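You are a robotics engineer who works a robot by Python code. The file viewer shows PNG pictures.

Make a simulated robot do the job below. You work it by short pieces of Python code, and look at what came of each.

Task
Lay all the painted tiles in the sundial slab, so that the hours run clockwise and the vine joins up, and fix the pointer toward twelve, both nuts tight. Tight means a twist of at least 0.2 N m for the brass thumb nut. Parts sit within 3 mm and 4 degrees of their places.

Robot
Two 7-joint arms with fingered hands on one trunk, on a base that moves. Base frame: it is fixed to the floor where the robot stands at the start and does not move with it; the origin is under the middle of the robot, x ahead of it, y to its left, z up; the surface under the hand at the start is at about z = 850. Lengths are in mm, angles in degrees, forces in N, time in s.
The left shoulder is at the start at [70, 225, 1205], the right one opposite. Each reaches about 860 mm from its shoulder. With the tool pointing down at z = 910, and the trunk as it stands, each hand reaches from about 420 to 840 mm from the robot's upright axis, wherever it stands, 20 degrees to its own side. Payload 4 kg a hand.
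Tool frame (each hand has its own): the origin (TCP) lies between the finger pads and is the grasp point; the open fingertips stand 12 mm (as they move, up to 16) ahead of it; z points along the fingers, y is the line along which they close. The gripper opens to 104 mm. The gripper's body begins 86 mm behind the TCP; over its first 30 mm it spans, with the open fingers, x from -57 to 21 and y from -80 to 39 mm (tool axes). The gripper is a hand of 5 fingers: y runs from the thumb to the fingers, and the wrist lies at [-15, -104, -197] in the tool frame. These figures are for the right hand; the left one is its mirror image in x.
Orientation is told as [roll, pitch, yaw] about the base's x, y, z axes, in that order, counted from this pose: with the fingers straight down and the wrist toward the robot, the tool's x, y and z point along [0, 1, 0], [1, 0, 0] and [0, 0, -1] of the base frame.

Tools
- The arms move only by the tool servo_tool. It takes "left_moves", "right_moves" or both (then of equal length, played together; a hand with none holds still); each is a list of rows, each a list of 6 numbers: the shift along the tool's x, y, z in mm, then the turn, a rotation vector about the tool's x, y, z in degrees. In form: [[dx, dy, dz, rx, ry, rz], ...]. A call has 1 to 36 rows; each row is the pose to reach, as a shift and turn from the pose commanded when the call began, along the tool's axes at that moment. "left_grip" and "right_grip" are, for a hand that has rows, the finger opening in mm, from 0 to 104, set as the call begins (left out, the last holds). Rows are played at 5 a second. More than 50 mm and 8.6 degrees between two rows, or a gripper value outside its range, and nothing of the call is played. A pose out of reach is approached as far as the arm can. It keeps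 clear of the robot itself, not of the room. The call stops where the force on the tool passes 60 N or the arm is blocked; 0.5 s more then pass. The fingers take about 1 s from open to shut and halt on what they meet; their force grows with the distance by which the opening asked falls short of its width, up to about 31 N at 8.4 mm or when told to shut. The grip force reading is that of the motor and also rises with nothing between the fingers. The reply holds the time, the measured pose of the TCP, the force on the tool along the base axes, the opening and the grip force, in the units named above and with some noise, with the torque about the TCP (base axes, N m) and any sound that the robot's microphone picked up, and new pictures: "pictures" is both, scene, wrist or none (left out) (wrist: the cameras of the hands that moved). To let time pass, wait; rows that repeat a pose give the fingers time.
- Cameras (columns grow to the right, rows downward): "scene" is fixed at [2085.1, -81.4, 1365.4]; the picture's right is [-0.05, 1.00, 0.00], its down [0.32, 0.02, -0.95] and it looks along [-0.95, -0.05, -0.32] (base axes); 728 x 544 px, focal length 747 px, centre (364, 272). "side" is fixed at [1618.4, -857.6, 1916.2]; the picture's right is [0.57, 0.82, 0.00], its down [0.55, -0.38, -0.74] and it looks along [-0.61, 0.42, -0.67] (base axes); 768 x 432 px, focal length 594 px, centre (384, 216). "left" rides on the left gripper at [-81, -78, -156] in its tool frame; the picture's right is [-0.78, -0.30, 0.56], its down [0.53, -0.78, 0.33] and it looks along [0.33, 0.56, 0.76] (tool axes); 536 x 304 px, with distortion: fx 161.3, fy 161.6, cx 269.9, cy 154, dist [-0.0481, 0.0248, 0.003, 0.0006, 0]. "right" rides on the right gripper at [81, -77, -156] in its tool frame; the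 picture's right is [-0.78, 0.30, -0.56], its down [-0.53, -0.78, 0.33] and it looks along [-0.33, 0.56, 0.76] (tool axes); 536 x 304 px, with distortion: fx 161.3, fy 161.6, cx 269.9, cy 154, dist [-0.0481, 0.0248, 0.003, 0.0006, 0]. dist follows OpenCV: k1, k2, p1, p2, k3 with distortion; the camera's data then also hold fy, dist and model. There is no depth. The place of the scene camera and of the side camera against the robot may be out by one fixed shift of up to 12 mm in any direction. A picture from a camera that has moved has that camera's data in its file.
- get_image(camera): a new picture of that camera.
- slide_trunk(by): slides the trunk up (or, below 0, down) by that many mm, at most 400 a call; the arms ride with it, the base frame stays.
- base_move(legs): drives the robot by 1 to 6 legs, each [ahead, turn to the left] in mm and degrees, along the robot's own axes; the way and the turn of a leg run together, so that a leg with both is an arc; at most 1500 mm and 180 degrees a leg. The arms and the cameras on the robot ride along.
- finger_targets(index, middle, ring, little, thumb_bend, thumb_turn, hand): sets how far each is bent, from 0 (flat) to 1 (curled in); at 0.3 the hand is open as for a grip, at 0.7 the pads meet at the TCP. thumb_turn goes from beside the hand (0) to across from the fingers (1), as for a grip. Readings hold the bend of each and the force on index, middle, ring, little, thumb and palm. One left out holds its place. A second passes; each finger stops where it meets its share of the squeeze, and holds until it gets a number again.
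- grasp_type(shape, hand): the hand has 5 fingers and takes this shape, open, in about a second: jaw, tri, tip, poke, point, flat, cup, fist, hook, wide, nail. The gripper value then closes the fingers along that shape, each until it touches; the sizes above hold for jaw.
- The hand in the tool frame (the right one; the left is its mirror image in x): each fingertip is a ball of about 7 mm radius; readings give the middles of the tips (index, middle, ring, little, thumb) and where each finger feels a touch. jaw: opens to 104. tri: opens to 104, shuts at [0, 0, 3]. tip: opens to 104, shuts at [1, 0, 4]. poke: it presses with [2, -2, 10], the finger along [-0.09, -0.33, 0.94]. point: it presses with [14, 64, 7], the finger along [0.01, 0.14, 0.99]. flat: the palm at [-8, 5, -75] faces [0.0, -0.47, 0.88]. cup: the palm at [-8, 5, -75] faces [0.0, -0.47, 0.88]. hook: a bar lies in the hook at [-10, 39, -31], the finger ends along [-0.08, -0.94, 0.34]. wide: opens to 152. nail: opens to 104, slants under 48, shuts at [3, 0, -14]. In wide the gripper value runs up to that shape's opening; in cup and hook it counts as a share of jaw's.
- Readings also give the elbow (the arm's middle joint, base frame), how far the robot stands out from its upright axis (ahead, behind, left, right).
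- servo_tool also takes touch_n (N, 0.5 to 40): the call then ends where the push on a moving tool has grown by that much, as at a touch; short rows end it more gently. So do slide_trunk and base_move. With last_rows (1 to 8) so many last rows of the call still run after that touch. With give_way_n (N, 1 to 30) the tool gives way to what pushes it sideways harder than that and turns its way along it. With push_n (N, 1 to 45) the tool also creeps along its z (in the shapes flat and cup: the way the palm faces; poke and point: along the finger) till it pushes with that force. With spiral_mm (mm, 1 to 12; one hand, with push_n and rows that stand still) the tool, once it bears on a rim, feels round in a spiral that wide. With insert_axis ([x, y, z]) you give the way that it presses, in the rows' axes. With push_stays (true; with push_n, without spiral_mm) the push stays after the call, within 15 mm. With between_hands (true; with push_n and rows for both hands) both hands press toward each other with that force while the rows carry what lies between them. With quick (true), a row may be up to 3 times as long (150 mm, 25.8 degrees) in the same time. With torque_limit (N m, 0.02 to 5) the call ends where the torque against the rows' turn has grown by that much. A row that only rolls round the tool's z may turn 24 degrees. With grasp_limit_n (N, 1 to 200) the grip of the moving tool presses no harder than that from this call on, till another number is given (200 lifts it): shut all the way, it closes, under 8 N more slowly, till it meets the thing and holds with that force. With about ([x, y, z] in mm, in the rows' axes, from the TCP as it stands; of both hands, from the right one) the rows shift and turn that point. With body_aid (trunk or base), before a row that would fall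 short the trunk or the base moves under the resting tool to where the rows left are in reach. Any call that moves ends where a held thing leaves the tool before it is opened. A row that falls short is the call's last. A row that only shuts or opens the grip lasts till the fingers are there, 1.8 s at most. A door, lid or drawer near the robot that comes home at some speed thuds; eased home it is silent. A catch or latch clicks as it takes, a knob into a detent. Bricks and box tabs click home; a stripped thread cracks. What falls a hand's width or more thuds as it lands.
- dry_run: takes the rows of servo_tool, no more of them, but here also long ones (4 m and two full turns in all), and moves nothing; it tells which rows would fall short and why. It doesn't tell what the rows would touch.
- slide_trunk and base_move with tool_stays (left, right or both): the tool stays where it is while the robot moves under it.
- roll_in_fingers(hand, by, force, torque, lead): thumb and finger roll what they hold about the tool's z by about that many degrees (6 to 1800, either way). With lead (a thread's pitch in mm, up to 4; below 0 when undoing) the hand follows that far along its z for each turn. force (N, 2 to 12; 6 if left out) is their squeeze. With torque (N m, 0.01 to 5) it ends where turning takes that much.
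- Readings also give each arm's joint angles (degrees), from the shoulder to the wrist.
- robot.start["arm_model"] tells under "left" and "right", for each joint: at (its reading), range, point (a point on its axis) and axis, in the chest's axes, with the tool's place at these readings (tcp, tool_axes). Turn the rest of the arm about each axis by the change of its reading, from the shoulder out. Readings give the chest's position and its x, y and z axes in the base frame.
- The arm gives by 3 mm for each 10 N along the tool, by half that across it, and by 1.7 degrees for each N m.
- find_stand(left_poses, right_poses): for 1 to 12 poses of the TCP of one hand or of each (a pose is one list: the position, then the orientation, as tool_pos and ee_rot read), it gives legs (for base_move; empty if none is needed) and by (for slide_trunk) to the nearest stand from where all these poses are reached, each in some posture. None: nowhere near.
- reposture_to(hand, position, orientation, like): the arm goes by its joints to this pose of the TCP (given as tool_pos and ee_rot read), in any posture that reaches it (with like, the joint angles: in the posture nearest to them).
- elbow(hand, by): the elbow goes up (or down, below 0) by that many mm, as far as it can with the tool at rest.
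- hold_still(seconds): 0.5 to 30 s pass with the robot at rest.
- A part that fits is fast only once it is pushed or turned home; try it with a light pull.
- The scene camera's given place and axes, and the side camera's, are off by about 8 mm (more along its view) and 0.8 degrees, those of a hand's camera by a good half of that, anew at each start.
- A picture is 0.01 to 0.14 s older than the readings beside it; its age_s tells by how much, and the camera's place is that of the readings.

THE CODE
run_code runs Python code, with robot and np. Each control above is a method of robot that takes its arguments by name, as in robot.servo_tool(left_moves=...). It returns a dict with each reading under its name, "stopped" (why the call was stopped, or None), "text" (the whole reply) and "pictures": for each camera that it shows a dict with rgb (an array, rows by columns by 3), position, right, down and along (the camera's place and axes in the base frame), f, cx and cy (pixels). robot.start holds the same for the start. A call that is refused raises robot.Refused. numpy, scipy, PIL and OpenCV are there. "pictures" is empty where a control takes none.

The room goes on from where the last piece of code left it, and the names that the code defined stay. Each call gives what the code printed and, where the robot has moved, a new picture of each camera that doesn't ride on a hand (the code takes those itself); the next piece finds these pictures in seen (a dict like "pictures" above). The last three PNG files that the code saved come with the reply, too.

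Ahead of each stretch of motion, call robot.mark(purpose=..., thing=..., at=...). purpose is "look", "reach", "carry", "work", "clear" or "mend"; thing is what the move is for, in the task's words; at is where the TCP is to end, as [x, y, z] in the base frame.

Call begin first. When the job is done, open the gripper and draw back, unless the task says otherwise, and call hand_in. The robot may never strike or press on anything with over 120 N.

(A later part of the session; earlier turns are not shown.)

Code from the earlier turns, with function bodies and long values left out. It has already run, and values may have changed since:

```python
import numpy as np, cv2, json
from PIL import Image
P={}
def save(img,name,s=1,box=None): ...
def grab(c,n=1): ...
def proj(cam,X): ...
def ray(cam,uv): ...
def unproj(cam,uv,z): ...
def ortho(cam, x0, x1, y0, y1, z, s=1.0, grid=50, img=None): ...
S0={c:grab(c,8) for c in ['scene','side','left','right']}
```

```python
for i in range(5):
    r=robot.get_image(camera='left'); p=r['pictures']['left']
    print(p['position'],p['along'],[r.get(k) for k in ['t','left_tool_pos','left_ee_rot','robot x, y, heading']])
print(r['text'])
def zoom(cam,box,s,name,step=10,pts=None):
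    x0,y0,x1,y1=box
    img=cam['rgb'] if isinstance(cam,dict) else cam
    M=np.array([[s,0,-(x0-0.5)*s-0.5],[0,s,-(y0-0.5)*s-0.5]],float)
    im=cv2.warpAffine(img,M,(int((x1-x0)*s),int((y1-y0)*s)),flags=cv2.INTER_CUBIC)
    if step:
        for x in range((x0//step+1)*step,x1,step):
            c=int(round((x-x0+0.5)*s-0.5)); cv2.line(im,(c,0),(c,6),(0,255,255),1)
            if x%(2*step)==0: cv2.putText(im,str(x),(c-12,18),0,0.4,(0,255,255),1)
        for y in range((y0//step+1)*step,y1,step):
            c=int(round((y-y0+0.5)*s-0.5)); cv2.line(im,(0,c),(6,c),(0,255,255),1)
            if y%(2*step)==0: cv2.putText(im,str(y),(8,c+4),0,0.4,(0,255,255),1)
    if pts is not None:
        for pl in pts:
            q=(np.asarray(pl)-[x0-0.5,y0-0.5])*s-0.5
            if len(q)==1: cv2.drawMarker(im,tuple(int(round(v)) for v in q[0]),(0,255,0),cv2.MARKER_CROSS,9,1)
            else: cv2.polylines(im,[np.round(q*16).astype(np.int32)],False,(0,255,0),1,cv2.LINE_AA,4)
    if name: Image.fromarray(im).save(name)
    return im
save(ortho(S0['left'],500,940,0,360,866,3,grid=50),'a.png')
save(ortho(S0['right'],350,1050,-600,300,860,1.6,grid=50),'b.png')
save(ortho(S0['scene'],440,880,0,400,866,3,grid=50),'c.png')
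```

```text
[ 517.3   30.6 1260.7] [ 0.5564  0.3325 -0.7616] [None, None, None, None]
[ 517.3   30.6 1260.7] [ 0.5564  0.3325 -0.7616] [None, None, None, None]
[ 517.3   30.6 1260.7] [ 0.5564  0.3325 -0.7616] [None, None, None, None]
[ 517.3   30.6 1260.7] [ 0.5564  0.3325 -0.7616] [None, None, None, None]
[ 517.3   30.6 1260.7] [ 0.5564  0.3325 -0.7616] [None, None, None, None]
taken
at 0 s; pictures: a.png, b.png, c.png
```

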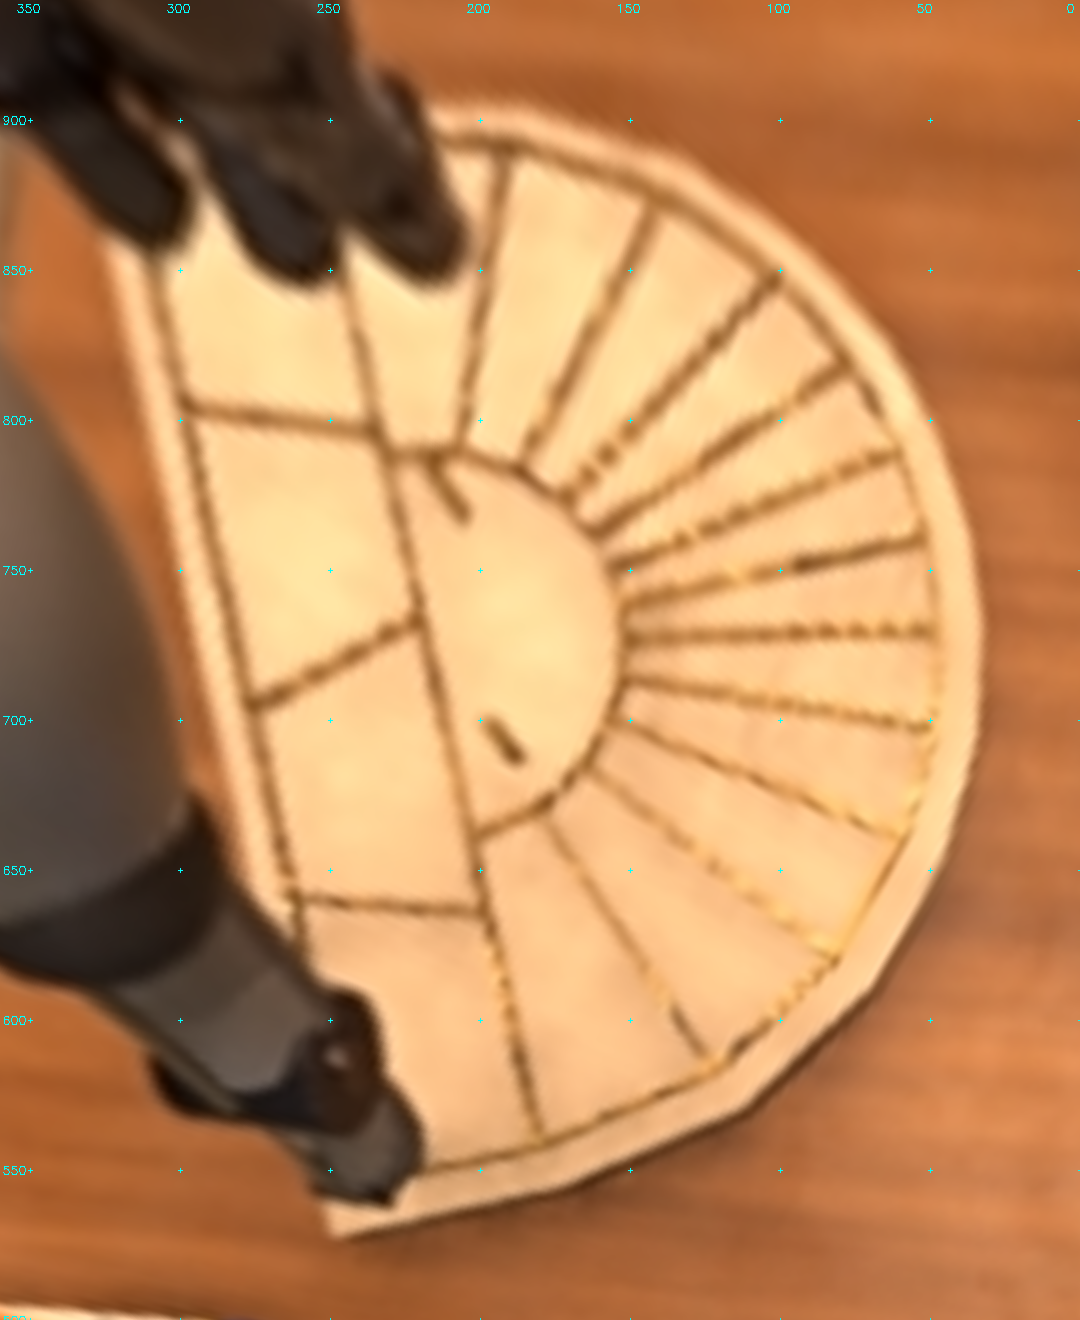

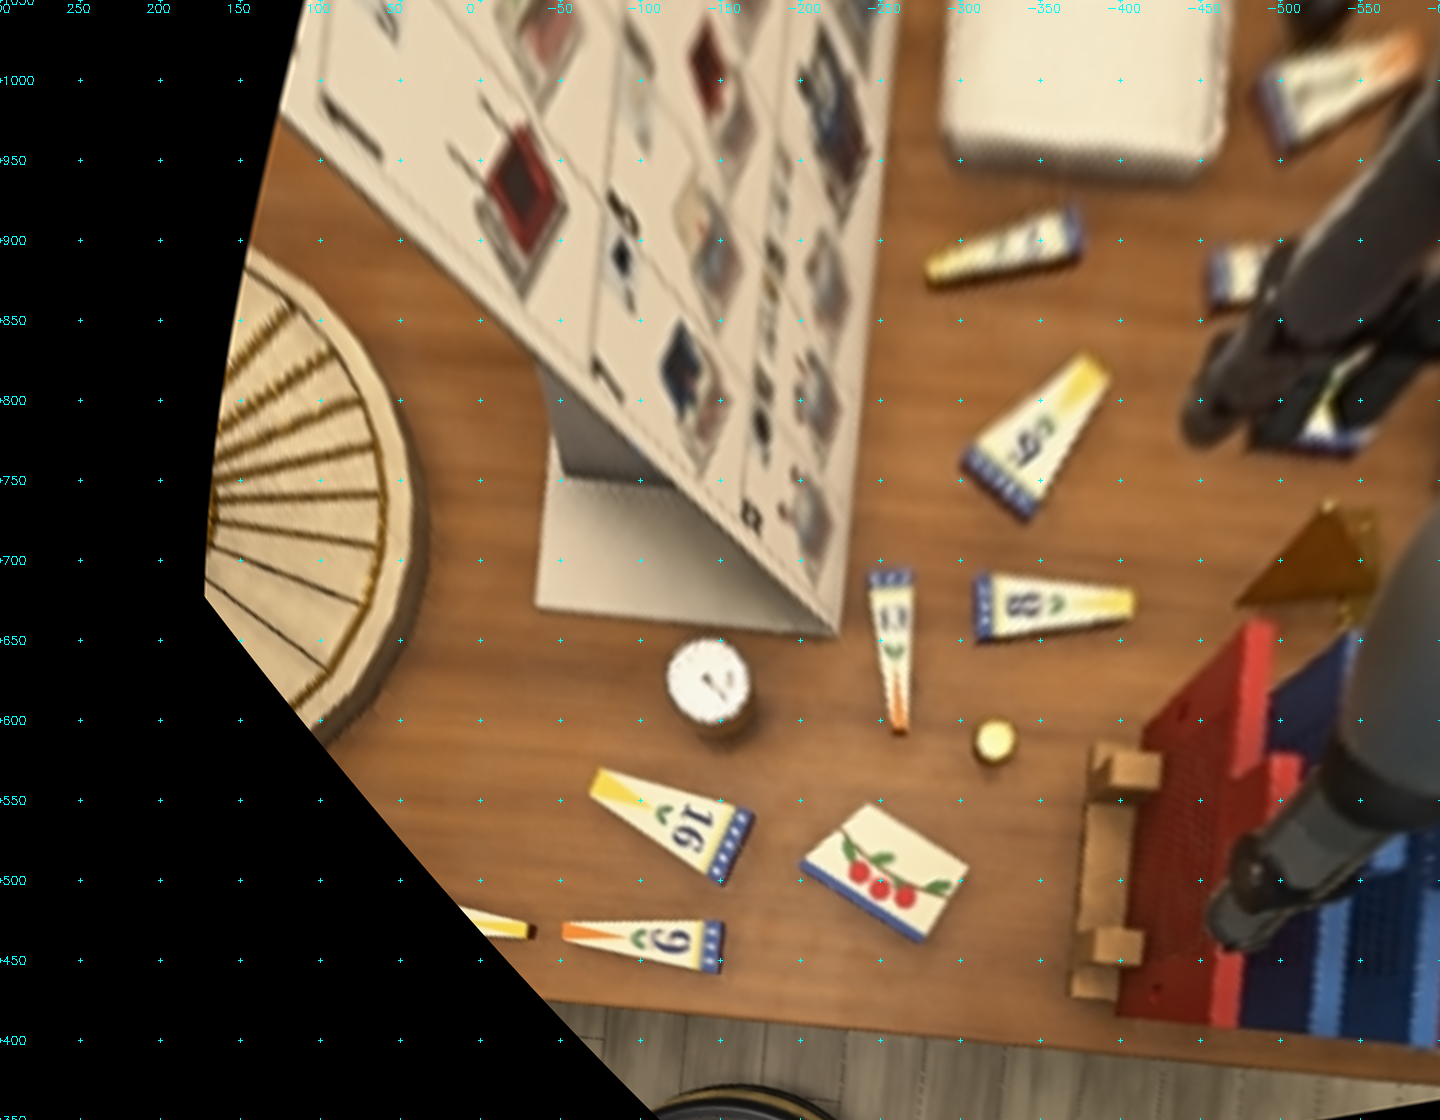

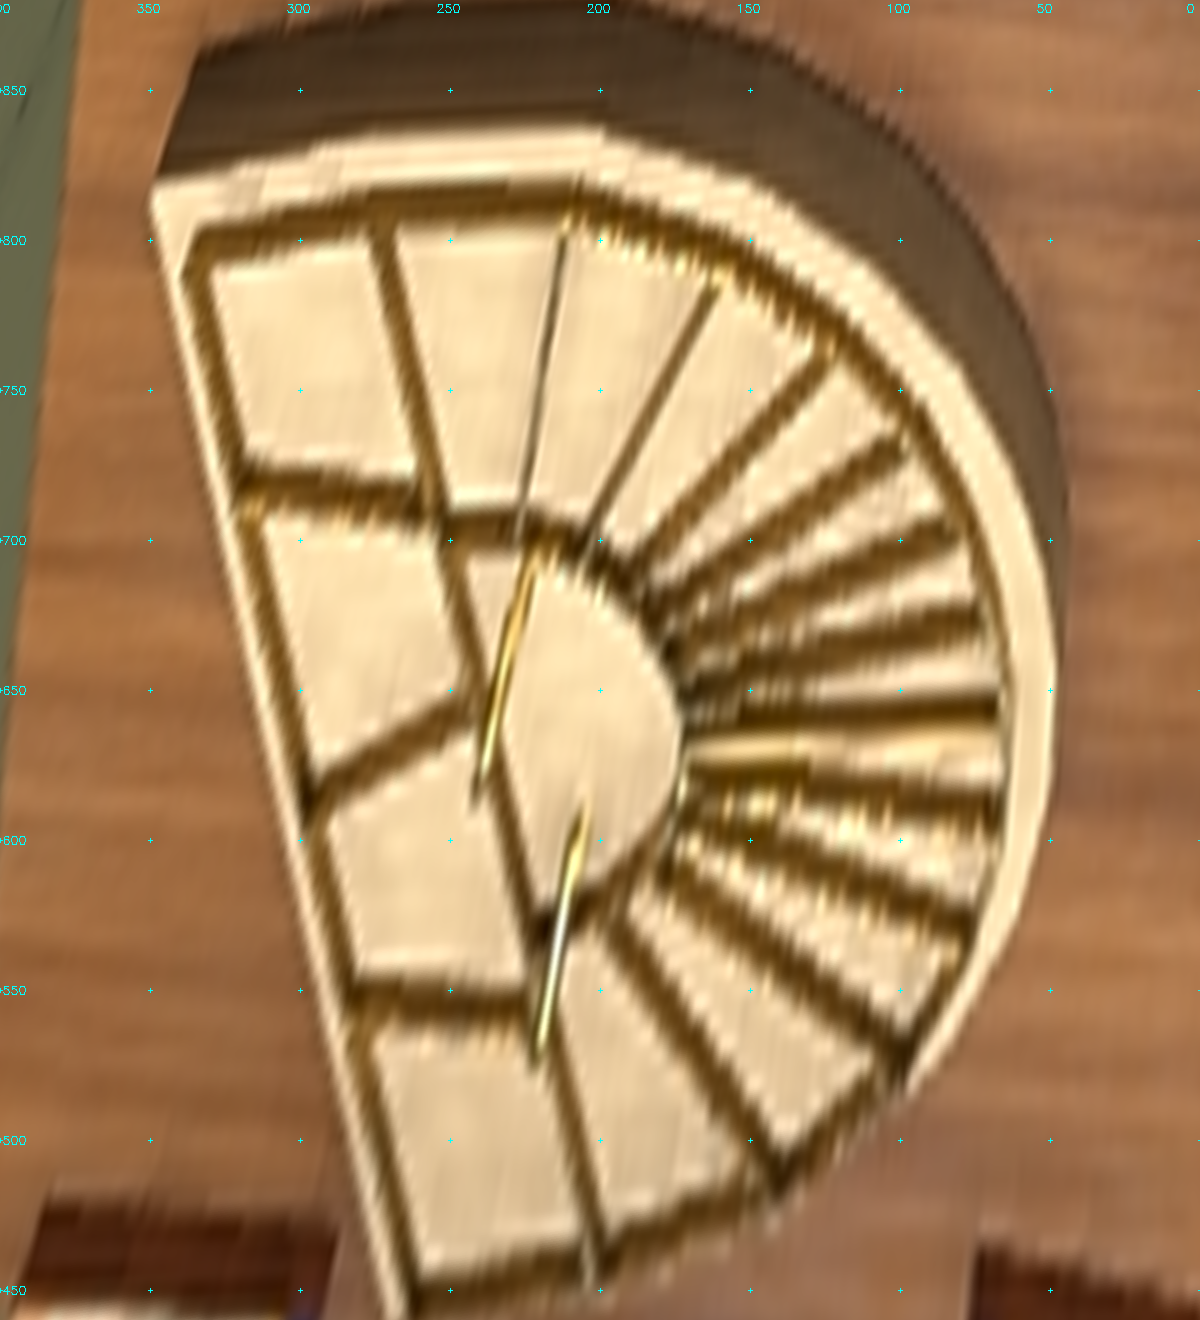

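```python
from scipy.optimize import least_squares
from scipy.spatial.transform import Rotation as Rot
O={'A':('side',1300,500,1.2,856),'B':('scene',1300,500,1.2,856),'C':('left',1300,500,1.2,856),'D':('right',1050,300,1.6,860),'E':('left',940,360,3,866),'F':('scene',880,400,3,866)}
def o2px(k,c,r):
    cam,x1,y1,s,z=O[k]; return cam,proj(S0[cam],[x1-(r+.5)/s,y1-(c+.5)/s,z])
pts={
'13a':('t',dict(A=(867,762),B=(891,830),C=(899,736),D=(868,570))),
'13b':('t',dict(A=(901,760),B=(926,830),C=(934,735),D=(912,569))),
'13t':('t',dict(A=(887,883),B=(916,966),D=(900,731))),
'8a':('t',dict(A=(947,764),B=(975,828),D=(976,574))),
'8b':('t',dict(A=(948,815),B=(980,894),D=(975,642))),
'8t':('t',dict(A=(1068,787),B=(1101,862),D=(1135,604))),
'6a':('t',dict(A=(938,676),B=(962,735),D=(961,460),C=(970,648))),
'6b':('t',dict(A=(988,719),B=(1021,787),D=(1026,517))),
'6t':('t',dict(A=(1042,605),B=(1069,668),D=(1099,366))),
'ch1':('t',dict(A=(813,985),B=(844,1073),D=(801,864))),
'ch2':('t',dict(A=(903,1045),B=(938,1140),D=(922,941))),
'ch3':('t',dict(A=(940,978),B=(971,1078),D=(969,868))),
'ch4':('t',dict(A=(867,934),B=(890,1020),D=(868,804))),
'16t':('t',dict(C=(694,894),D=(595,783))),
'16a':('t',dict(A=(779,938),C=(812,917),D=(754,814))),
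'16b':('t',dict(A=(752,997),D=(723,885))),
'9t':('t',dict(A=(633,1036),C=(666,1007),D=(563,931))),
'9a':('t',dict(A=(754,1020),D=(722,921))),'9b':('t',dict(A=(751,1065),D=(719,972))),
'10t':('t',dict(A=(608,1029),C=(640,1006),D=(529,931),B=(625,1122))),
'10a':('t',dict(C=(522,972),B=(502,1090))),'10b':('t',dict(C=(519,1005),B=(503,1130))),
'11t':('t',dict(A=(118,985),C=(138,959),B=(113,1080))),
'11a':('t',dict(C=(263,964))),'11b':('t',dict(C=(259,993))),
'17a':('t',dict(A=(369,347),B=(371,390),C=(395,307))),
'17b':('t',dict(A=(407,397),B=(411,449),C=(434,365))),
'17t':('t',dict(A=(486,302),B=(490,348),C=(507,270))),
'15t':('t',dict(A=(482,212),B=(486,255),C=(506,174))),
'15a':('t',dict(A=(601,183),B=(608,219),C=(623,146))),
'15b':('t',dict(A=(603,232),B=(608,274),C=(623,197))),
'12t':('t',dict(A=(914,537),D=(927,272))),'12a':('t',dict(A=(1025,488),D=(1072,208))),'12b':('t',dict(A=(1033,519),D=(1081,250))),
'14t':('t',dict(A=(1249,532),B=(1285,590))),'14a':('t',dict(A=(1128,517),B=(1163,567))),'14b':('t',dict(A=(1129,559),B=(1167,618))),
'ol1':('t',dict(A=(550,271),B=(557,312),C=(576,232))),'ol2':('t',dict(A=(556,386),B=(566,438),C=(585,358))),
'ol3':('t',dict(A=(628,357),B=(635,408))),'ol4':('t',dict(A=(622,284),B=(630,326))),
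'gr1':('t',dict(A=(819,133),B=(832,166))),'gr2':('t',dict(A=(820,250),B=(838,290))),'gr4':('t',dict(A=(886,155),B=(904,191))),'gr3':('t',dict(A=(888,222),B=(907,267))),
'su1':('t',dict(A=(620,88),B=(627,120))),'su2':('t',dict(A=(765,116),B=(777,151))),
'suh1':('t',dict(A=(639,115),B=(648,149))),'suh2':('t',dict(A=(734,134),B=(746,169))),
'le1':('t',dict(A=(1165,594),B=(1196,648))),'le2':('t',dict(A=(1273,600),B=(1314,659))),'le4':('t',dict(A=(1158,663),B=(1195,735))),'le3':('t',dict(A=(1243,670),B=(1287,740))),
'7a':('t',dict(A=(1166,386),B=(1196,428),D=(1256,72))),'7b':('t',dict(A=(1190,439),B=(1228,490),D=(1289,150))),'7t':('t',dict(A=(1286,370),B=(1321,415))),
'cardNL':('f',dict(B=(628,826),C=(641,757),D=(536,605))),'cardFL':('f',dict(A=(674,268),B=(679,292),C=(691,254))),
'cardNR':('f',dict(A=(847,803),C=(872,781),D=(838,636))),'cardFR':('f',dict(A=(905,292),B=(914,318))),
'tabNL':('0',dict(A=(97,1013),B=(88,1068),C=(113,1001))),
'slabN':('f',dict(A=(262,964),E=(331,1238),B=(272,1078))),'slabF':('f',dict(A=(172,539),F=(151,190))),
'stud1':('f',dict(A=(291,703),E=(432,460),F=(477,802))),'stud2':('f',dict(A=(310,798),E=(490,718),F=(537,1063))),
'stud1b':('f',dict(A=(317,678),E=(466,519),F=(530,560))),'stud2b':('f',dict(A=(340,772),E=(521,762),F=(584,808))),
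'nutA':('f',dict(A=(313,382),B=(314,439),C=(337,344))),
}
obs={k:[o2px(o,*p) for o,p in v[1].items()] for k,v in pts.items()}
ztype={k:v[0] for k,v in pts.items()}
raw={'cardTN':[('side',(130+896/3-.5,100+57/3-.5)),('scene',(411.5,146))],
     'cardTF':[('side',(130+1231/3-.5,100+362/3-.5))],
     'ptrTip':[('side',(130+482/3-.5,100+405/3-.5)),('scene',(90+703/6-.5,220+80/6-.5)),o2px('D',1237,604)],
     'ptrBase':[('side',(130+494/3-.5,100+487/3-.5)),('scene',(90+722/6-.5,220+332/6-.5)),o2px('D',1328,500)],
     'tabFL':[('side',(130+1778/3-.5,100+571/3-.5))]}
for k in ['cardTN','ptrTip','ptrBase']: obs[k]=raw[k]; ztype[k]='f'
def corr(cam,d):
    R=np.stack([cam['right'],cam['down'],cam['along']],1)
    U,_,Vt=np.linalg.svd(R); R=U@Vt
    q=dict(cam); q['position']=cam['position']+R@d[:3]; R2=R@Rot.from_rotvec(np.radians(d[3:6])).as_matrix()
    q['right'],q['down'],q['along']=R2.T; return q
names=list(obs); cams=['scene','side','left','right']
x0=np.concatenate([np.zeros(24),[850,10]]+[unproj(S0[obs[k][0][0]],np.array(obs[k][0][1],float),860) for k in names])
def res(x):
    C={c:corr(S0[c],x[6*i:6*i+6]) for i,c in enumerate(cams)}; out=[]
    for i,c in enumerate(cams):
        s=[12,12,14,.6,.6,.6] if i<2 else [3,3,3.5,.35,.35,.35]
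        out+=list(x[6*i:6*i+6]/s)
    out.append((x[24]-850)/3)
    out.append((x[25]-10)/1)
    for j,k in enumerate(names):
        X=x[26+3*j:29+3*j]
        if ztype[k]=='t': out.append((X[2]-x[24]-x[25])/0.1)
        elif ztype[k]=='0': out.append((X[2]-x[24])/0.1)
        for c,uv in obs[k]: out+=list((proj(C[c],X)-uv)/0.5)
    return np.array(out)
sol=least_squares(res,x0,loss='soft_l1'); x=sol.x
print(np.round(x[:24].reshape(4,6),2),x[24:26],np.sqrt(np.mean(sol.fun**2)))
CAL={c:x[6*i:6*i+6].copy() for i,c in enumerate(cams)}
W={k:x[26+3*j:29+3*j].copy() for j,k in enumerate(names)}
for k in names: print(k,np.round(W[k],1),end=' | ')
C0={c:corr(S0[c],CAL[c]) for c in cams}
print(unproj(C0['side'],np.array(raw['cardTF'][0][1]),W['cardTN'][2]),unproj(C0['side'],np.array(raw['tabFL'][0][1]),x[24]))
```

```text
[[-7.450e+00  3.800e+00  2.490e+00 -5.900e-01 -7.000e-02  1.000e-02]
 [ 1.820e+00  2.080e+00 -1.266e+01 -4.700e-01 -2.600e-01 -3.600e-01]
 [ 1.090e+00  1.600e-01  4.590e+00  5.000e-02  1.300e-01 -5.400e-01]
 [-5.600e-01  4.200e-01 -1.650e+00 -2.000e-01  2.000e-01 -4.000e-02]] [852.3435537  12.0668061] 2.1885189051025824
13a [ 687.5 -244.1  864.4] | 13b [ 688.3 -272.2  864.4] | 13t [ 589.  -263.   864.4] | 8a [ 686.8 -310.8  864.4] | 8b [ 644.5 -312.1  864.4] | 8t [ 667.4 -409.5  864.4] | 6a [ 758.7 -301.3  864.4] | 6b [ 723.6 -344.7  864.4] | 6t [ 815.6 -386.   864.4] | ch1 [ 506.6 -203.5  864.4] | ch2 [ 458.7 -278.2  864.4] | ch3 [ 505.5 -305.8  864.4] | ch4 [ 544.6 -243.9  864.4] | 16t [556.9 -76.6 864.4] | 16a [ 539.2 -173.3  864.4] | 16b [ 494.6 -153.9  864.4] | 9t [465.9 -55.5 864.4] | 9a [ 472.5 -153.3  864.4] | 9b [ 440.3 -151.9  864.4] | 10t [466.4 -34.2 864.4] | 10a [493.3  61.7 864.4] | 10b [466.8  62.9 864.4] | 11t [502.  368.1 864.4] | 11a [498.7 269.4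 864.4] | 11b [475.4 272.4 864.4] | 17a [1028.   169.2  864.4] | 17b [984.9 137.  864.4] | 17t [1063.    74.8  864.4] | 15t [1137.2   78.   864.4] | 15a [1162.7  -18.8  864.4] | 15b [1120.9  -19.1  864.4] | 12t [ 872.6 -281.3  864.4] | 12a [ 913.1 -372.   864.4] | 12b [ 887.6 -378.5  864.4] | 14t [ 876.6 -556.3  864.4] | 14a [ 892.1 -459.3  864.4] | 14b [ 855.6 -460.7  864.4] | ol1 [1090.3   21.5  864.4] | ol2 [993.8  14.1 864.4] | ol3 [1017.3  -41.1  864.4] | ol4 [1079.4  -36.8  864.4] | gr1 [1204.7 -197.8  864.4] | gr2 [1108.4 -201.8  864.4] | gr4 [1186.5 -254.6  864.4] | gr3 [1130.6 -256.4  864.4] | su1 [1240.9  -33.9  864.4] | su2 [1217.8 -153.6  864.4] | suh1 [1218.5  -50.5  864.4] | suh2 [1203.2 -128.8  864.4] | le1 [ 826.8 -487.1  864.4] | le2 [ 822.4 -578.3  864.4] | le4 [ 768.6 -482.8  864.4] | le3 [ 764.2 -554.6  864.4] | 7a [ 998.3 -487.3  864.4] | 7b [ 954.  -509.6  864.4] | 7t [1011.2 -586.2  864.4] | cardNL [671.5 -35.3 856.4] | cardFL [1088.9  -75.   855.7] | cardNR [ 651.3 -225.   859.6] | cardFR [1068.8 -265.8  855.4] | tabNL [466.9 400.1 852.3] | slabN [528.9 239.4 873.5] | slabF [871.4 323.3 869.4] | stud1 [763.  198.7 897.7] | stud2 [685.8 180.8 897.2] | stud1b [762.  199.8 871.7] | stud2b [683.8 182.1 870.8] | nutA [998.  212.6 867. ] | cardTN [ 666.3  -74.9 1118.1] | ptrTip [ 654.8 -481.5  935.4] | ptrBase [ 693.5 -473.5  867.1] | [1083.64538033 -112.73291001 1118.06573617] [1319.46308597  315.68405298  852.3435537 ]
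at 0 s; pictures: none, as the robot has not moved
```

```python
obs['ptrTip'][2],obs['ptrBase'][2]=obs['ptrBase'][2],obs['ptrTip'][2]
sol=least_squares(res,x,loss='soft_l1'); x=sol.x
print(np.round(x[:24].reshape(4,6),2),x[24:26],np.sqrt(np.mean(sol.fun**2)))
CAL={c:x[6*i:6*i+6].copy() for i,c in enumerate(cams)}
W={k:x[26+3*j:29+3*j].copy() for j,k in enumerate(names)}
C0={c:corr(S0[c],CAL[c]) for c in cams}
for k in names:
    e=[(c,np.round(proj(C0[c],W[k])-uv,1)) for c,uv in obs[k]]
    if max(np.abs(v).max() for c,v in e)>1.0 or ztype[k]!='t': print(k,np.round(W[k],1),e)
AM=robot.start['arm_model']
def rotm(a,t):
    K=np.array([[0,-a[2],a[1]],[a[2],0,-a[0]],[-a[1],a[0],0]]); return np.eye(3)+np.sin(t)*K+(1-np.cos(t))*K@K
AMn={h:dict(at=np.array(AM[h]['at']),P=np.array(AM[h]['point']),A=np.array(AM[h]['axis'])/np.linalg.norm(AM[h]['axis'],axis=1,keepdims=True),tcp=np.array(AM[h]['tcp']),R=np.array(AM[h]['tool_axes']).T,rng=np.array(AM[h]['range'])) for h in AM}
def fk(h,q):
    m=AMn[h]; R=np.eye(3); t=np.zeros(3); Ps=[];As=[]
    for i in range(7):
        Ps.append(R@m['P'][i]+t); As.append(R@m['A'][i])
        Ri=rotm(m['A'][i],np.radians(q[i]-m['at'][i])); t=t+R@(m['P'][i]-Ri@m['P'][i]); R=R@Ri
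    return R@m['tcp']+t,R@m['R'],np.array(Ps),np.array(As)
R0=np.array([[0,1,0],[1,0,0],[0,0,-1.]])
def Rtool(yaw,pitch=0,roll=0): return Rot.from_euler('xyz',[roll,pitch,yaw],degrees=True).as_matrix()@R0
def ik(h,p,R,q0,it=60,margin=3):
    m=AMn[h]; q=np.array(q0,float); lo=m['rng'][:,0]+margin; hi=m['rng'][:,1]-margin
    for i in range(it):
        t,Rc,Ps,As=fk(h,q)
        e=np.concatenate([p-t,200*Rot.from_matrix(R@Rc.T).as_rotvec()])
        n=np.linalg.norm(e)
        if n<0.3: return q,n
        J=np.concatenate([np.cross(As,t-Ps).T,200*As.T])
        if n>60: e=e*60/n
        free=np.ones(7,bool)
        for k in range(3):
            Jf=J*free; dq=np.degrees(Jf.T@np.linalg.solve(Jf@Jf.T+25*np.eye(6),e))
            bad=((q<=lo+1e-6)&(dq<0))|((q>=hi-1e-6)&(dq>0))
            if not bad.any(): break
            free&=~bad
        q=np.clip(q+dq,lo,hi)
    return q,n
for h in ['left','right']:
    q=np.zeros(7); t,R,Ps,As=fk(h,q); print(h,np.round(t),np.round(R,2),np.round(Ps),np.round(As,2))
```

```text
[[ -7.07   3.81   2.45  -0.58  -0.08   0.  ]
 [  2.38   2.71 -12.21  -0.44  -0.26  -0.38]
 [  0.82  -0.07   4.72   0.04   0.12  -0.55]
 [ -0.73   0.82  -1.5   -0.11   0.21   0.02]] [852.60330019  12.02957715] 0.675263159779581
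ch1 [ 507.  -203.2  864.6] [('side', array([-0. ,  0.4])), ('scene', array([1.2, 0.2])), ('right', array([0.2, 0.4]))]
ch3 [ 505.8 -305.4  864.6] [('side', array([-0.7, -1.3])), ('scene', array([-0.1,  0.5])), ('right', array([-0.1, -0.5]))]
gr3 [1130.9 -256.1  864.6] [('side', array([-0.2, -0.3])), ('scene', array([0. , 1.3]))]
cardNL [671.8 -35.1 856.7] [('scene', array([-0.1, -0. ])), ('left', array([-0.1, -0.2])), ('right', array([-0.2,  0.2]))]
cardFL [1089.1  -74.7  855.9] [('side', array([-0.1,  0.4])), ('scene', array([ 0.2, -0.2])), ('left', array([ 0.2, -0. ]))]
cardNR [ 651.7 -224.7  859.8] [('side', array([0.6, 0.3])), ('left', array([0.3, 0.1])), ('right', array([-0.1, -0.2]))]
cardFR [1069.1 -265.5  855.6] [('side', array([ 0.1, -0.2])), ('scene', array([-0.1,  0.1]))]
tabNL [467.2 400.2 852.6] [('side', array([ 0.3, -0. ])), ('scene', array([-0.2, -0.4])), ('left', array([-0.1, -0. ]))]
slabN [529.2 239.5 873.7] [('side', array([-0.5,  0. ])), ('left', array([ 0.3, -0.2])), ('scene', array([ 0.9, -0.1]))]
slabF [871.5 323.5 869.6] [('side', array([-0.1,  0.1])), ('scene', array([ 0.1, -0.1]))]
stud1 [763.2 198.9 897.9] [('side', array([ 1.2, -0.2])), ('left', array([-0. ,  0.3])), ('scene', array([-0.5,  0.1]))]
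stud2 [686.1 181.  897.4] [('side', array([ 0.3, -0.2])), ('left', array([-0.1,  0.1])), ('scene', array([-0.3,  0.1]))]
stud1b [762.2 200.  872. ] [('side', array([0.1, 0.5])), ('left', array([-0.1,  0.2])), ('scene', array([-0. , -0.2]))]
stud2b [684.1 182.3 871.1] [('side', array([0.1, 0.1])), ('left', array([-0.2,  0.2])), ('scene', array([-0.2, -0. ]))]
nutA [998.1 212.8 867.2] [('side', array([-0.3, -0. ])), ('scene', array([0.1, 0.1])), ('left', array([-0.1, -0.2]))]
cardTN [ 666.6  -74.7 1118.2] [('side', array([-0.2,  0.3])), ('scene', array([ 0.2, -0.2]))]
ptrTip [ 674.  -477.8  943.5] [('side', array([0.1, 1.4])), ('scene', array([ 0.3, -0.4])), ('right', array([0.1, 0.3]))]
ptrBase [ 674.3 -478.   854.3] [('side', array([-0.1,  0.1])), ('scene', array([ 0. , -0.1])), ('right', array([-0.1, -0.1]))]
left [  35.  210. -860.] [[-0.   0.8 -0.6]
 [ 1.  -0.  -0. ]
 [-0.  -0.6 -0.8]] [[  70.  155.    0.]
 [  70.  225.    0.]
 [  70.  225.  -99.]
 [  90.  225. -330.]
 [  70.  225. -429.]
 [  70.  225. -640.]
 [  70.  225. -695.]] [[ 0. -1.  0.]
 [ 1.  0.  0.]
 [-0.  0.  1.]
 [-0. -1.  0.]
 [-0.  0.  1.]
 [-0. -1.  0.]
 [-0.  0.  1.]]
right [  35. -210. -860.] [[ 0.   0.8 -0.6]
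 [ 1.  -0.  -0. ]
 [-0.  -0.6 -0.8]] [[  70. -155.    0.]
 [  70. -225.    0.]
 [  70. -225.  -99.]
 [  90. -225. -330.]
 [  70. -225. -429.]
 [  70. -225. -640.]
 [  70. -225. -695.]] [[ 0. -1.  0.]
 [-1. -0. -0.]
 [ 0. -0. -1.]
 [ 0. -1.  0.]
 [ 0. -0. -1.]
 [-0. -1.  0.]
 [ 0. -0. -1.]]
at 0 s; pictures: none, as the robot has not moved
```

```python
zoom(C0['scene'],(0,160,300,420),5,'a.png')
zoom(C0['side'],(120,140,420,432),5,'b.png')
zoom(C0['side'],(480,260,768,432),4,'c.png')
```

```text
at 0 s; pictures: a.png, b.png, c.png
```

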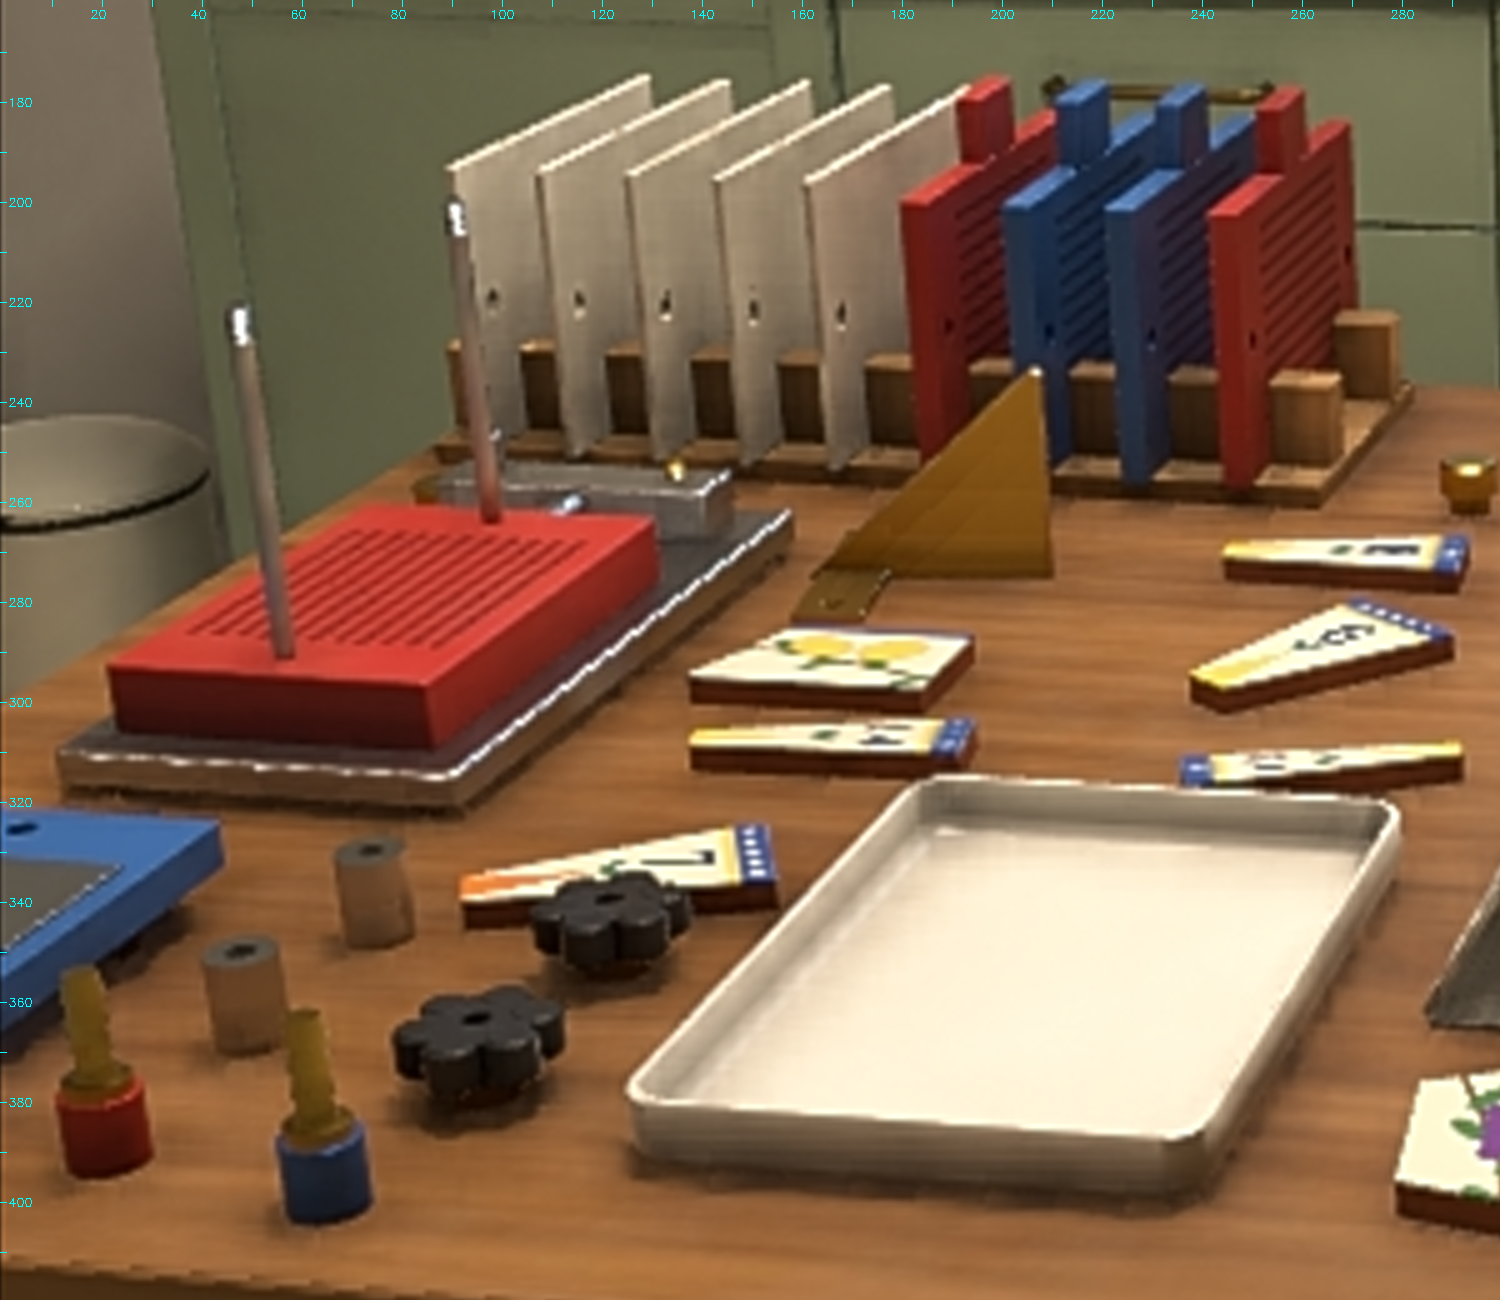

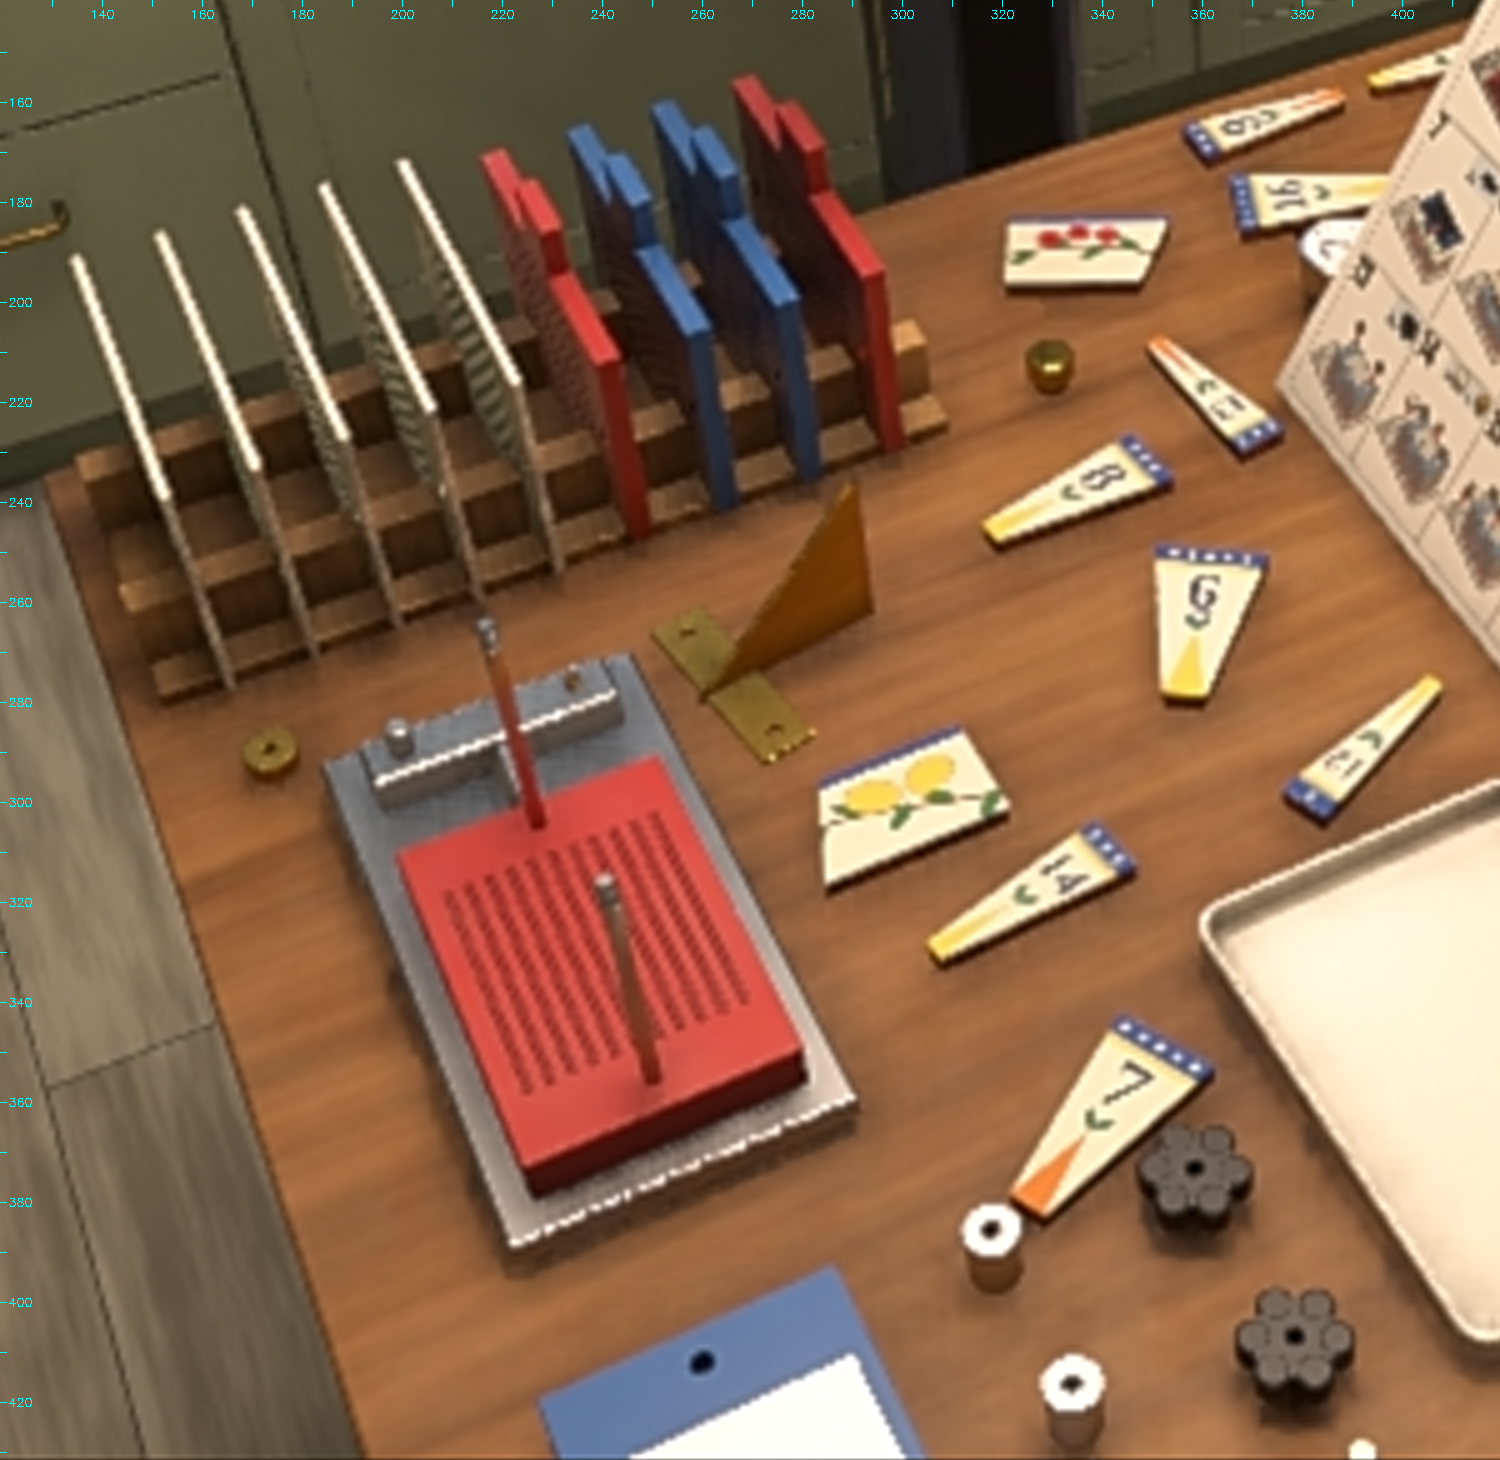

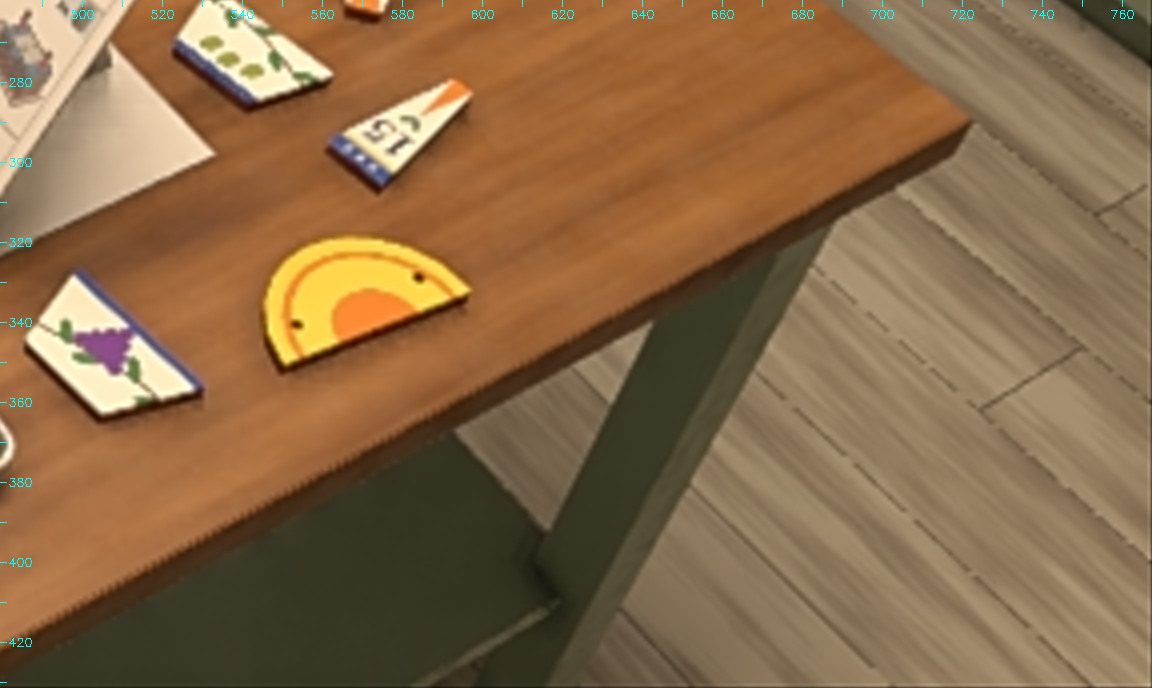

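```python
def tri(ob):
    A=np.zeros((3,3));b=np.zeros(3)
    for c,uv in ob:
        d=ray(c,uv); M=np.eye(3)-np.outer(d,d); A+=M; b+=M@c['position']
    X=np.linalg.solve(A,b); return X,[np.round(proj(c,X)-uv,1) for c,uv in ob]
sc=lambda c,r:(C0['scene'],np.array([c/5-.4,160+r/5-.4]))
sd=lambda c,r:(C0['side'],np.array([120+c/5-.4,140+r/5-.4]))
for k,ob in dict(rod1=[sc(457,200),sd(487,625)],rod2=[sc(240,308),sd(604,880)],redfar=[sc(1228,212),sd(872,272)],rednear=[sc(1335,123),sd(745,78)],redtab=[sc(1268,97),sd(812,137)],
    whitefar=[sc(451,168),sd(163,497)],whitenear=[sc(644,76),sd(76,257)],rackc=[sc(1318,490),sd(948,425)],spacer1=[sc(370,851),sd(991,1229)],spacer2=[sc(241,951),sd(1072,1384)],
    knob1=[sc(610,898),sd(1195,1168)],knob2=[sc(478,1018),sd(1295,1336)],cap=[sc(1468,468),sd(1050,358)],pressFR=[sc(455,777),sd(857,1100)],pressFL=[sc(60,752),sd(512,1245)],pressNR=[sc(792,510),sd(632,655)],
    redplate=[sc(430,687),sd(803,1047)],redplate2=[sc(655,518),sd(660,757)],tray=[sc(922,780),sd(1203,918)],ptrhole=[sc(832,603),sd(774,730)],ptrheel=[sc(815,574),sd(703,697)],blue=[sc(218,823),sd(833,1267)]).items():
    X,e=tri(ob); print(k,np.round(X,1),e)
for k,p,z in [('nutB',(270,748),865),('pressNL',(323,765),865),('ptrhole2',(688,634),855),('tabNR',(47,480),852)]: print(k,np.round(unproj(*sd(*p),z),1))
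im=S0['scene']['rgbf']
for (c,r0,r1) in [(400,410,428),(485,388,402),(160,292,305),(455,366,380),(560,305,330),(600,305,330)]:
    print(c,[(r,tuple(np.round(im[r,c-1:c+2].mean(0)).astype(int))) for r in range(r0,r1)])
save(np.concatenate([ortho(C0['left'],-100,600,-500,500,300,1),ortho(C0['right'],-100,600,-500,500,300,1)]),'a.png')
```

```text
rod1 [ 744.8 -674.3 1025.3] [array([ 0., -0.]), array([-0.,  0.])]
rod2 [ 893.2 -689.  1024.1] [array([ 0.1, -0.1]), array([-0. ,  0.1])]
redfar [ 587.  -417.1  984.3] [array([-0.2,  0.3]), array([ 0.1, -0.3])]
rednear [ 412.5 -401.4  985.2] [array([ 0.6, -0.7]), array([-0.3,  0.7])]
redtab [ 518.2 -411.  1019.1] [array([ 0.3, -0.3]), array([-0.1,  0.3])]
whitefar [ 558.2 -756.7  992.6] [array([ 0.1, -0. ]), array([-0. ,  0.1])]
whitenear [ 372.4 -738.5  994. ] [array([ 0.3, -0.3]), array([-0.1,  0.3])]
rackc [ 584.8 -385.2  862.7] [array([-0.1,  0.2]), array([ 0.1, -0.2])]
spacer1 [1024.1 -606.7  883.2] [array([-0.1,  0. ]), array([ 0., -0.])]
spacer2 [1099.3 -613.9  883.3] [array([-0.2,  0.2]), array([ 0.1, -0.2])]
knob1 [1042.7 -523.   877.4] [array([-0.,  0.]), array([ 0., -0.])]
knob2 [1127.5 -531.1  877.5] [array([-0.1,  0.1]), array([ 0. , -0.1])]
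cap [ 580.2 -320.6  872.8] [array([ 0.1, -0.1]), array([-0.1,  0.1])]
pressFR [ 931.3 -619.   869.3] [array([-0.3,  0.2]), array([ 0.1, -0.3])]
pressFL [ 915.1 -765.2  869.2] [array([ 0.1, -0. ]), array([-0. ,  0.1])]
pressNR [ 649.7 -591.8  871.6] [array([-0.3,  0.3]), array([ 0.1, -0.3])]
redplate [ 913.3 -631.7  895.2] [array([-0.1,  0.1]), array([ 0. , -0.1])]
redplate2 [ 739.  -614.5  898. ] [array([-0.2,  0.2]), array([ 0.1, -0.2])]
tray [ 938.8 -453.3  876.2] [array([ 0.5, -0.4]), array([-0.2,  0.5])]
ptrhole [ 719.6 -553.8  857.7] [array([ 0.1, -0.1]), array([-0.1,  0.1])]
ptrheel [ 681.  -572.5  856.2] [array([ 0.3, -0.3]), array([-0.1,  0.3])]
blue [1003.5 -665.9  882.4] [array([-0.1,  0.1]), array([ 0. , -0.1])]
nutB [ 603.8 -754.8  865. ]
pressNL [ 627.6 -738.1  865. ]
ptrhole2 [ 637.7 -559.7  855. ]
tabNR [ 350.2 -786.1  852. ]
400 [(410, (np.int64(255), np.int64(148), np.int64(70))), (411, (np.int64(254), np.int64(148), np.int64(69))), (412, (np.int64(254), np.int64(148), np.int64(70))), (413, (np.int64(254), np.int64(149), np.int64(70))), (414, (np.int64(254), np.int64(153), np.int64(76))), (415, (np.int64(244), np.int64(156), np.int64(88))), (416, (np.int64(120), np.int64(52), np.int64(4))), (417, (np.int64(75), np.int64(25), np.int64(0))), (418, (np.int64(70), np.int64(28), np.int64(9))), (419, (np.int64(66), np.int64(27), np.int64(10))), (420, (np.int64(66), np.int64(28), np.int64(12))), (421, (np.int64(63), np.int64(27), np.int64(11))), (422, (np.int64(54), np.int64(21), np.int64(4))), (423, (np.int64(66), np.int64(32), np.int64(13))), (424, (np.int64(125), np.int64(88), np.int64(64))), (425, (np.int64(127), np.int64(86), np.int64(57))), (426, (np.int64(136), np.int64(90), np.int64(57))), (427, (np.int64(155), np.int64(107), np.int64(70)))]
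485 [(388, (np.int64(255), np.int64(255), np.int64(235))), (389, (np.int64(255), np.int64(255), np.int64(234))), (390, (np.int64(161), np.int64(143), np.int64(116))), (391, (np.int64(70), np.int64(42), np.int64(19))), (392, (np.int64(61), np.int64(27), np.int64(6))), (393, (np.int64(64), np.int64(28), np.int64(9))), (394, (np.int64(62), np.int64(27), np.int64(9))), (395, (np.int64(58), np.int64(25), np.int64(8))), (396, (np.int64(49), np.int64(18), np.int64(1))), (397, (np.int64(88), np.int64(55), np.int64(34))), (398, (np.int64(140), np.int64(102), np.int64(75))), (399, (np.int64(147), np.int64(104), np.int64(71))), (400, (np.int64(149), np.int64(103), np.int64(68))), (401, (np.int64(155), np.int64(108), np.int64(71)))]
160 [(292, (np.int64(239), np.int64(237), np.int64(193))), (293, (np.int64(169), np.int64(170), np.int64(130))), (294, (np.int64(255), np.int64(255), np.int64(221))), (295, (np.int64(255), np.int64(255), np.int64(231))), (296, (np.int64(151), np.int64(136), np.int64(113))), (297, (np.int64(62), np.int64(36), np.int64(17))), (298, (np.int64(58), np.int64(24), np.int64(6))), (299, (np.int64(68), np.int64(30), np.int64(13))), (300, (np.int64(60), np.int64(22), np.int64(3))), (301, (np.int64(70), np.int64(29), np.int64(3))), (302, (np.int64(152), np.int64(107), np.int64(73))), (303, (np.int64(133), np.int64(88), np.int64(51))), (304, (np.int64(141), np.int64(105), np.int64(67)))]
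455 [(366, (np.int64(170), np.int64(154), np.int64(127))), (367, (np.int64(72), np.int64(46), np.int64(23))), (368, (np.int64(58), np.int64(25), np.int64(5))), (369, (np.int64(62), np.int64(27), np.int64(9))), (370, (np.int64(60), np.int64(27), np.int64(9))), (371, (np.int64(55), np.int64(23), np.int64(6))), (372, (np.int64(56), np.int64(24), np.int64(6))), (373, (np.int64(115), np.int64(80), np.int64(59))), (374, (np.int64(131), np.int64(91), np.int64(65))), (375, (np.int64(136), np.int64(92), np.int64(63))), (376, (np.int64(139), np.int64(95), np.int64(65))), (377, (np.int64(128), np.int64(88), np.int64(67))), (378, (np.int64(117), np.int64(90), np.int64(91))), (379, (np.int64(109), np.int64(103), np.int64(133)))]
560 [(305, (np.int64(218), np.int64(190), np.int64(146))), (306, (np.int64(220), np.int64(191), np.int64(148))), (307, (np.int64(214), np.int64(185), np.int64(140))), (308, (np.int64(219), np.int64(187), np.int64(135))), (309, (np.int64(177), np.int64(140), np.int64(80))), (310, (np.int64(117), np.int64(79), np.int64(21))), (311, (np.int64(102), np.int64(68), np.int64(19))), (312, (np.int64(190), np.int64(160), np.int64(115))), (313, (np.int64(254), np.int64(225), np.int64(178))), (314, (np.int64(255), np.int64(227), np.int64(179))), (315, (np.int64(244), np.int64(215), np.int64(173))), (316, (np.int64(109), np.int64(83), np.int64(50))), (317, (np.int64(76), np.int64(52), np.int64(27))), (318, (np.int64(82), np.int64(60), np.int64(38))), (319, (np.int64(75), np.int64(54), np.int64(32))), (320, (np.int64(75), np.int64(54), np.int64(34))), (321, (np.int64(72), np.int64(52), np.int64(32))), (322, (np.int64(67), np.int64(47), np.int64(28))), (323, (np.int64(71), np.int64(51), np.int64(32))), (324, (np.int64(61), np.int64(38), np.int64(19))), (325, (np.int64(77),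 np.int64(46), np.int64(23))), (326, (np.int64(144), np.int64(104), np.int64(75))), (327, (np.int64(146), np.int64(100), np.int64(66))), (328, (np.int64(145), np.int64(97), np.int64(63))), (329, (np.int64(148), np.int64(100), np.int64(65)))]
600 [(305, (np.int64(246), np.int64(217), np.int64(166))), (306, (np.int64(248), np.int64(219), np.int64(168))), (307, (np.int64(253), np.int64(224), np.int64(174))), (308, (np.int64(255), np.int64(233), np.int64(185))), (309, (np.int64(177), np.int64(145), np.int64(97))), (310, (np.int64(120), np.int64(84), np.int64(35))), (311, (np.int64(107), np.int64(71), np.int64(22))), (312, (np.int64(130), np.int64(97), np.int64(53))), (313, (np.int64(255), np.int64(229), np.int64(184))), (314, (np.int64(249), np.int64(219), np.int64(173))), (315, (np.int64(253), np.int64(223), np.int64(180))), (316, (np.int64(148), np.int64(119), np.int64(83))), (317, (np.int64(82), np.int64(55), np.int64(26))), (318, (np.int64(87), np.int64(62), np.int64(37))), (319, (np.int64(79), np.int64(56), np.int64(33))), (320, (np.int64(77), np.int64(56), np.int64(34))), (321, (np.int64(69), np.int64(49), np.int64(28))), (322, (np.int64(66), np.int64(47), np.int64(27))), (323, (np.int64(69), np.int64(50), np.int64(30))), (324, (np.int64(64), np.int64(45), np.int64(26))), (325, (np.int64(62), np.int64(39), np.int64(20))), (326, (np.int64(91), np.int64(62), np.int64(40))), (327, (np.int64(118), np.int64(81), np.int64(54))), (328, (np.int64(133), np.int64(90), np.int64(58))), (329, (np.int64(139), np.int64(91), np.int64(56)))]
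at 0 s; pictures: a.png
```

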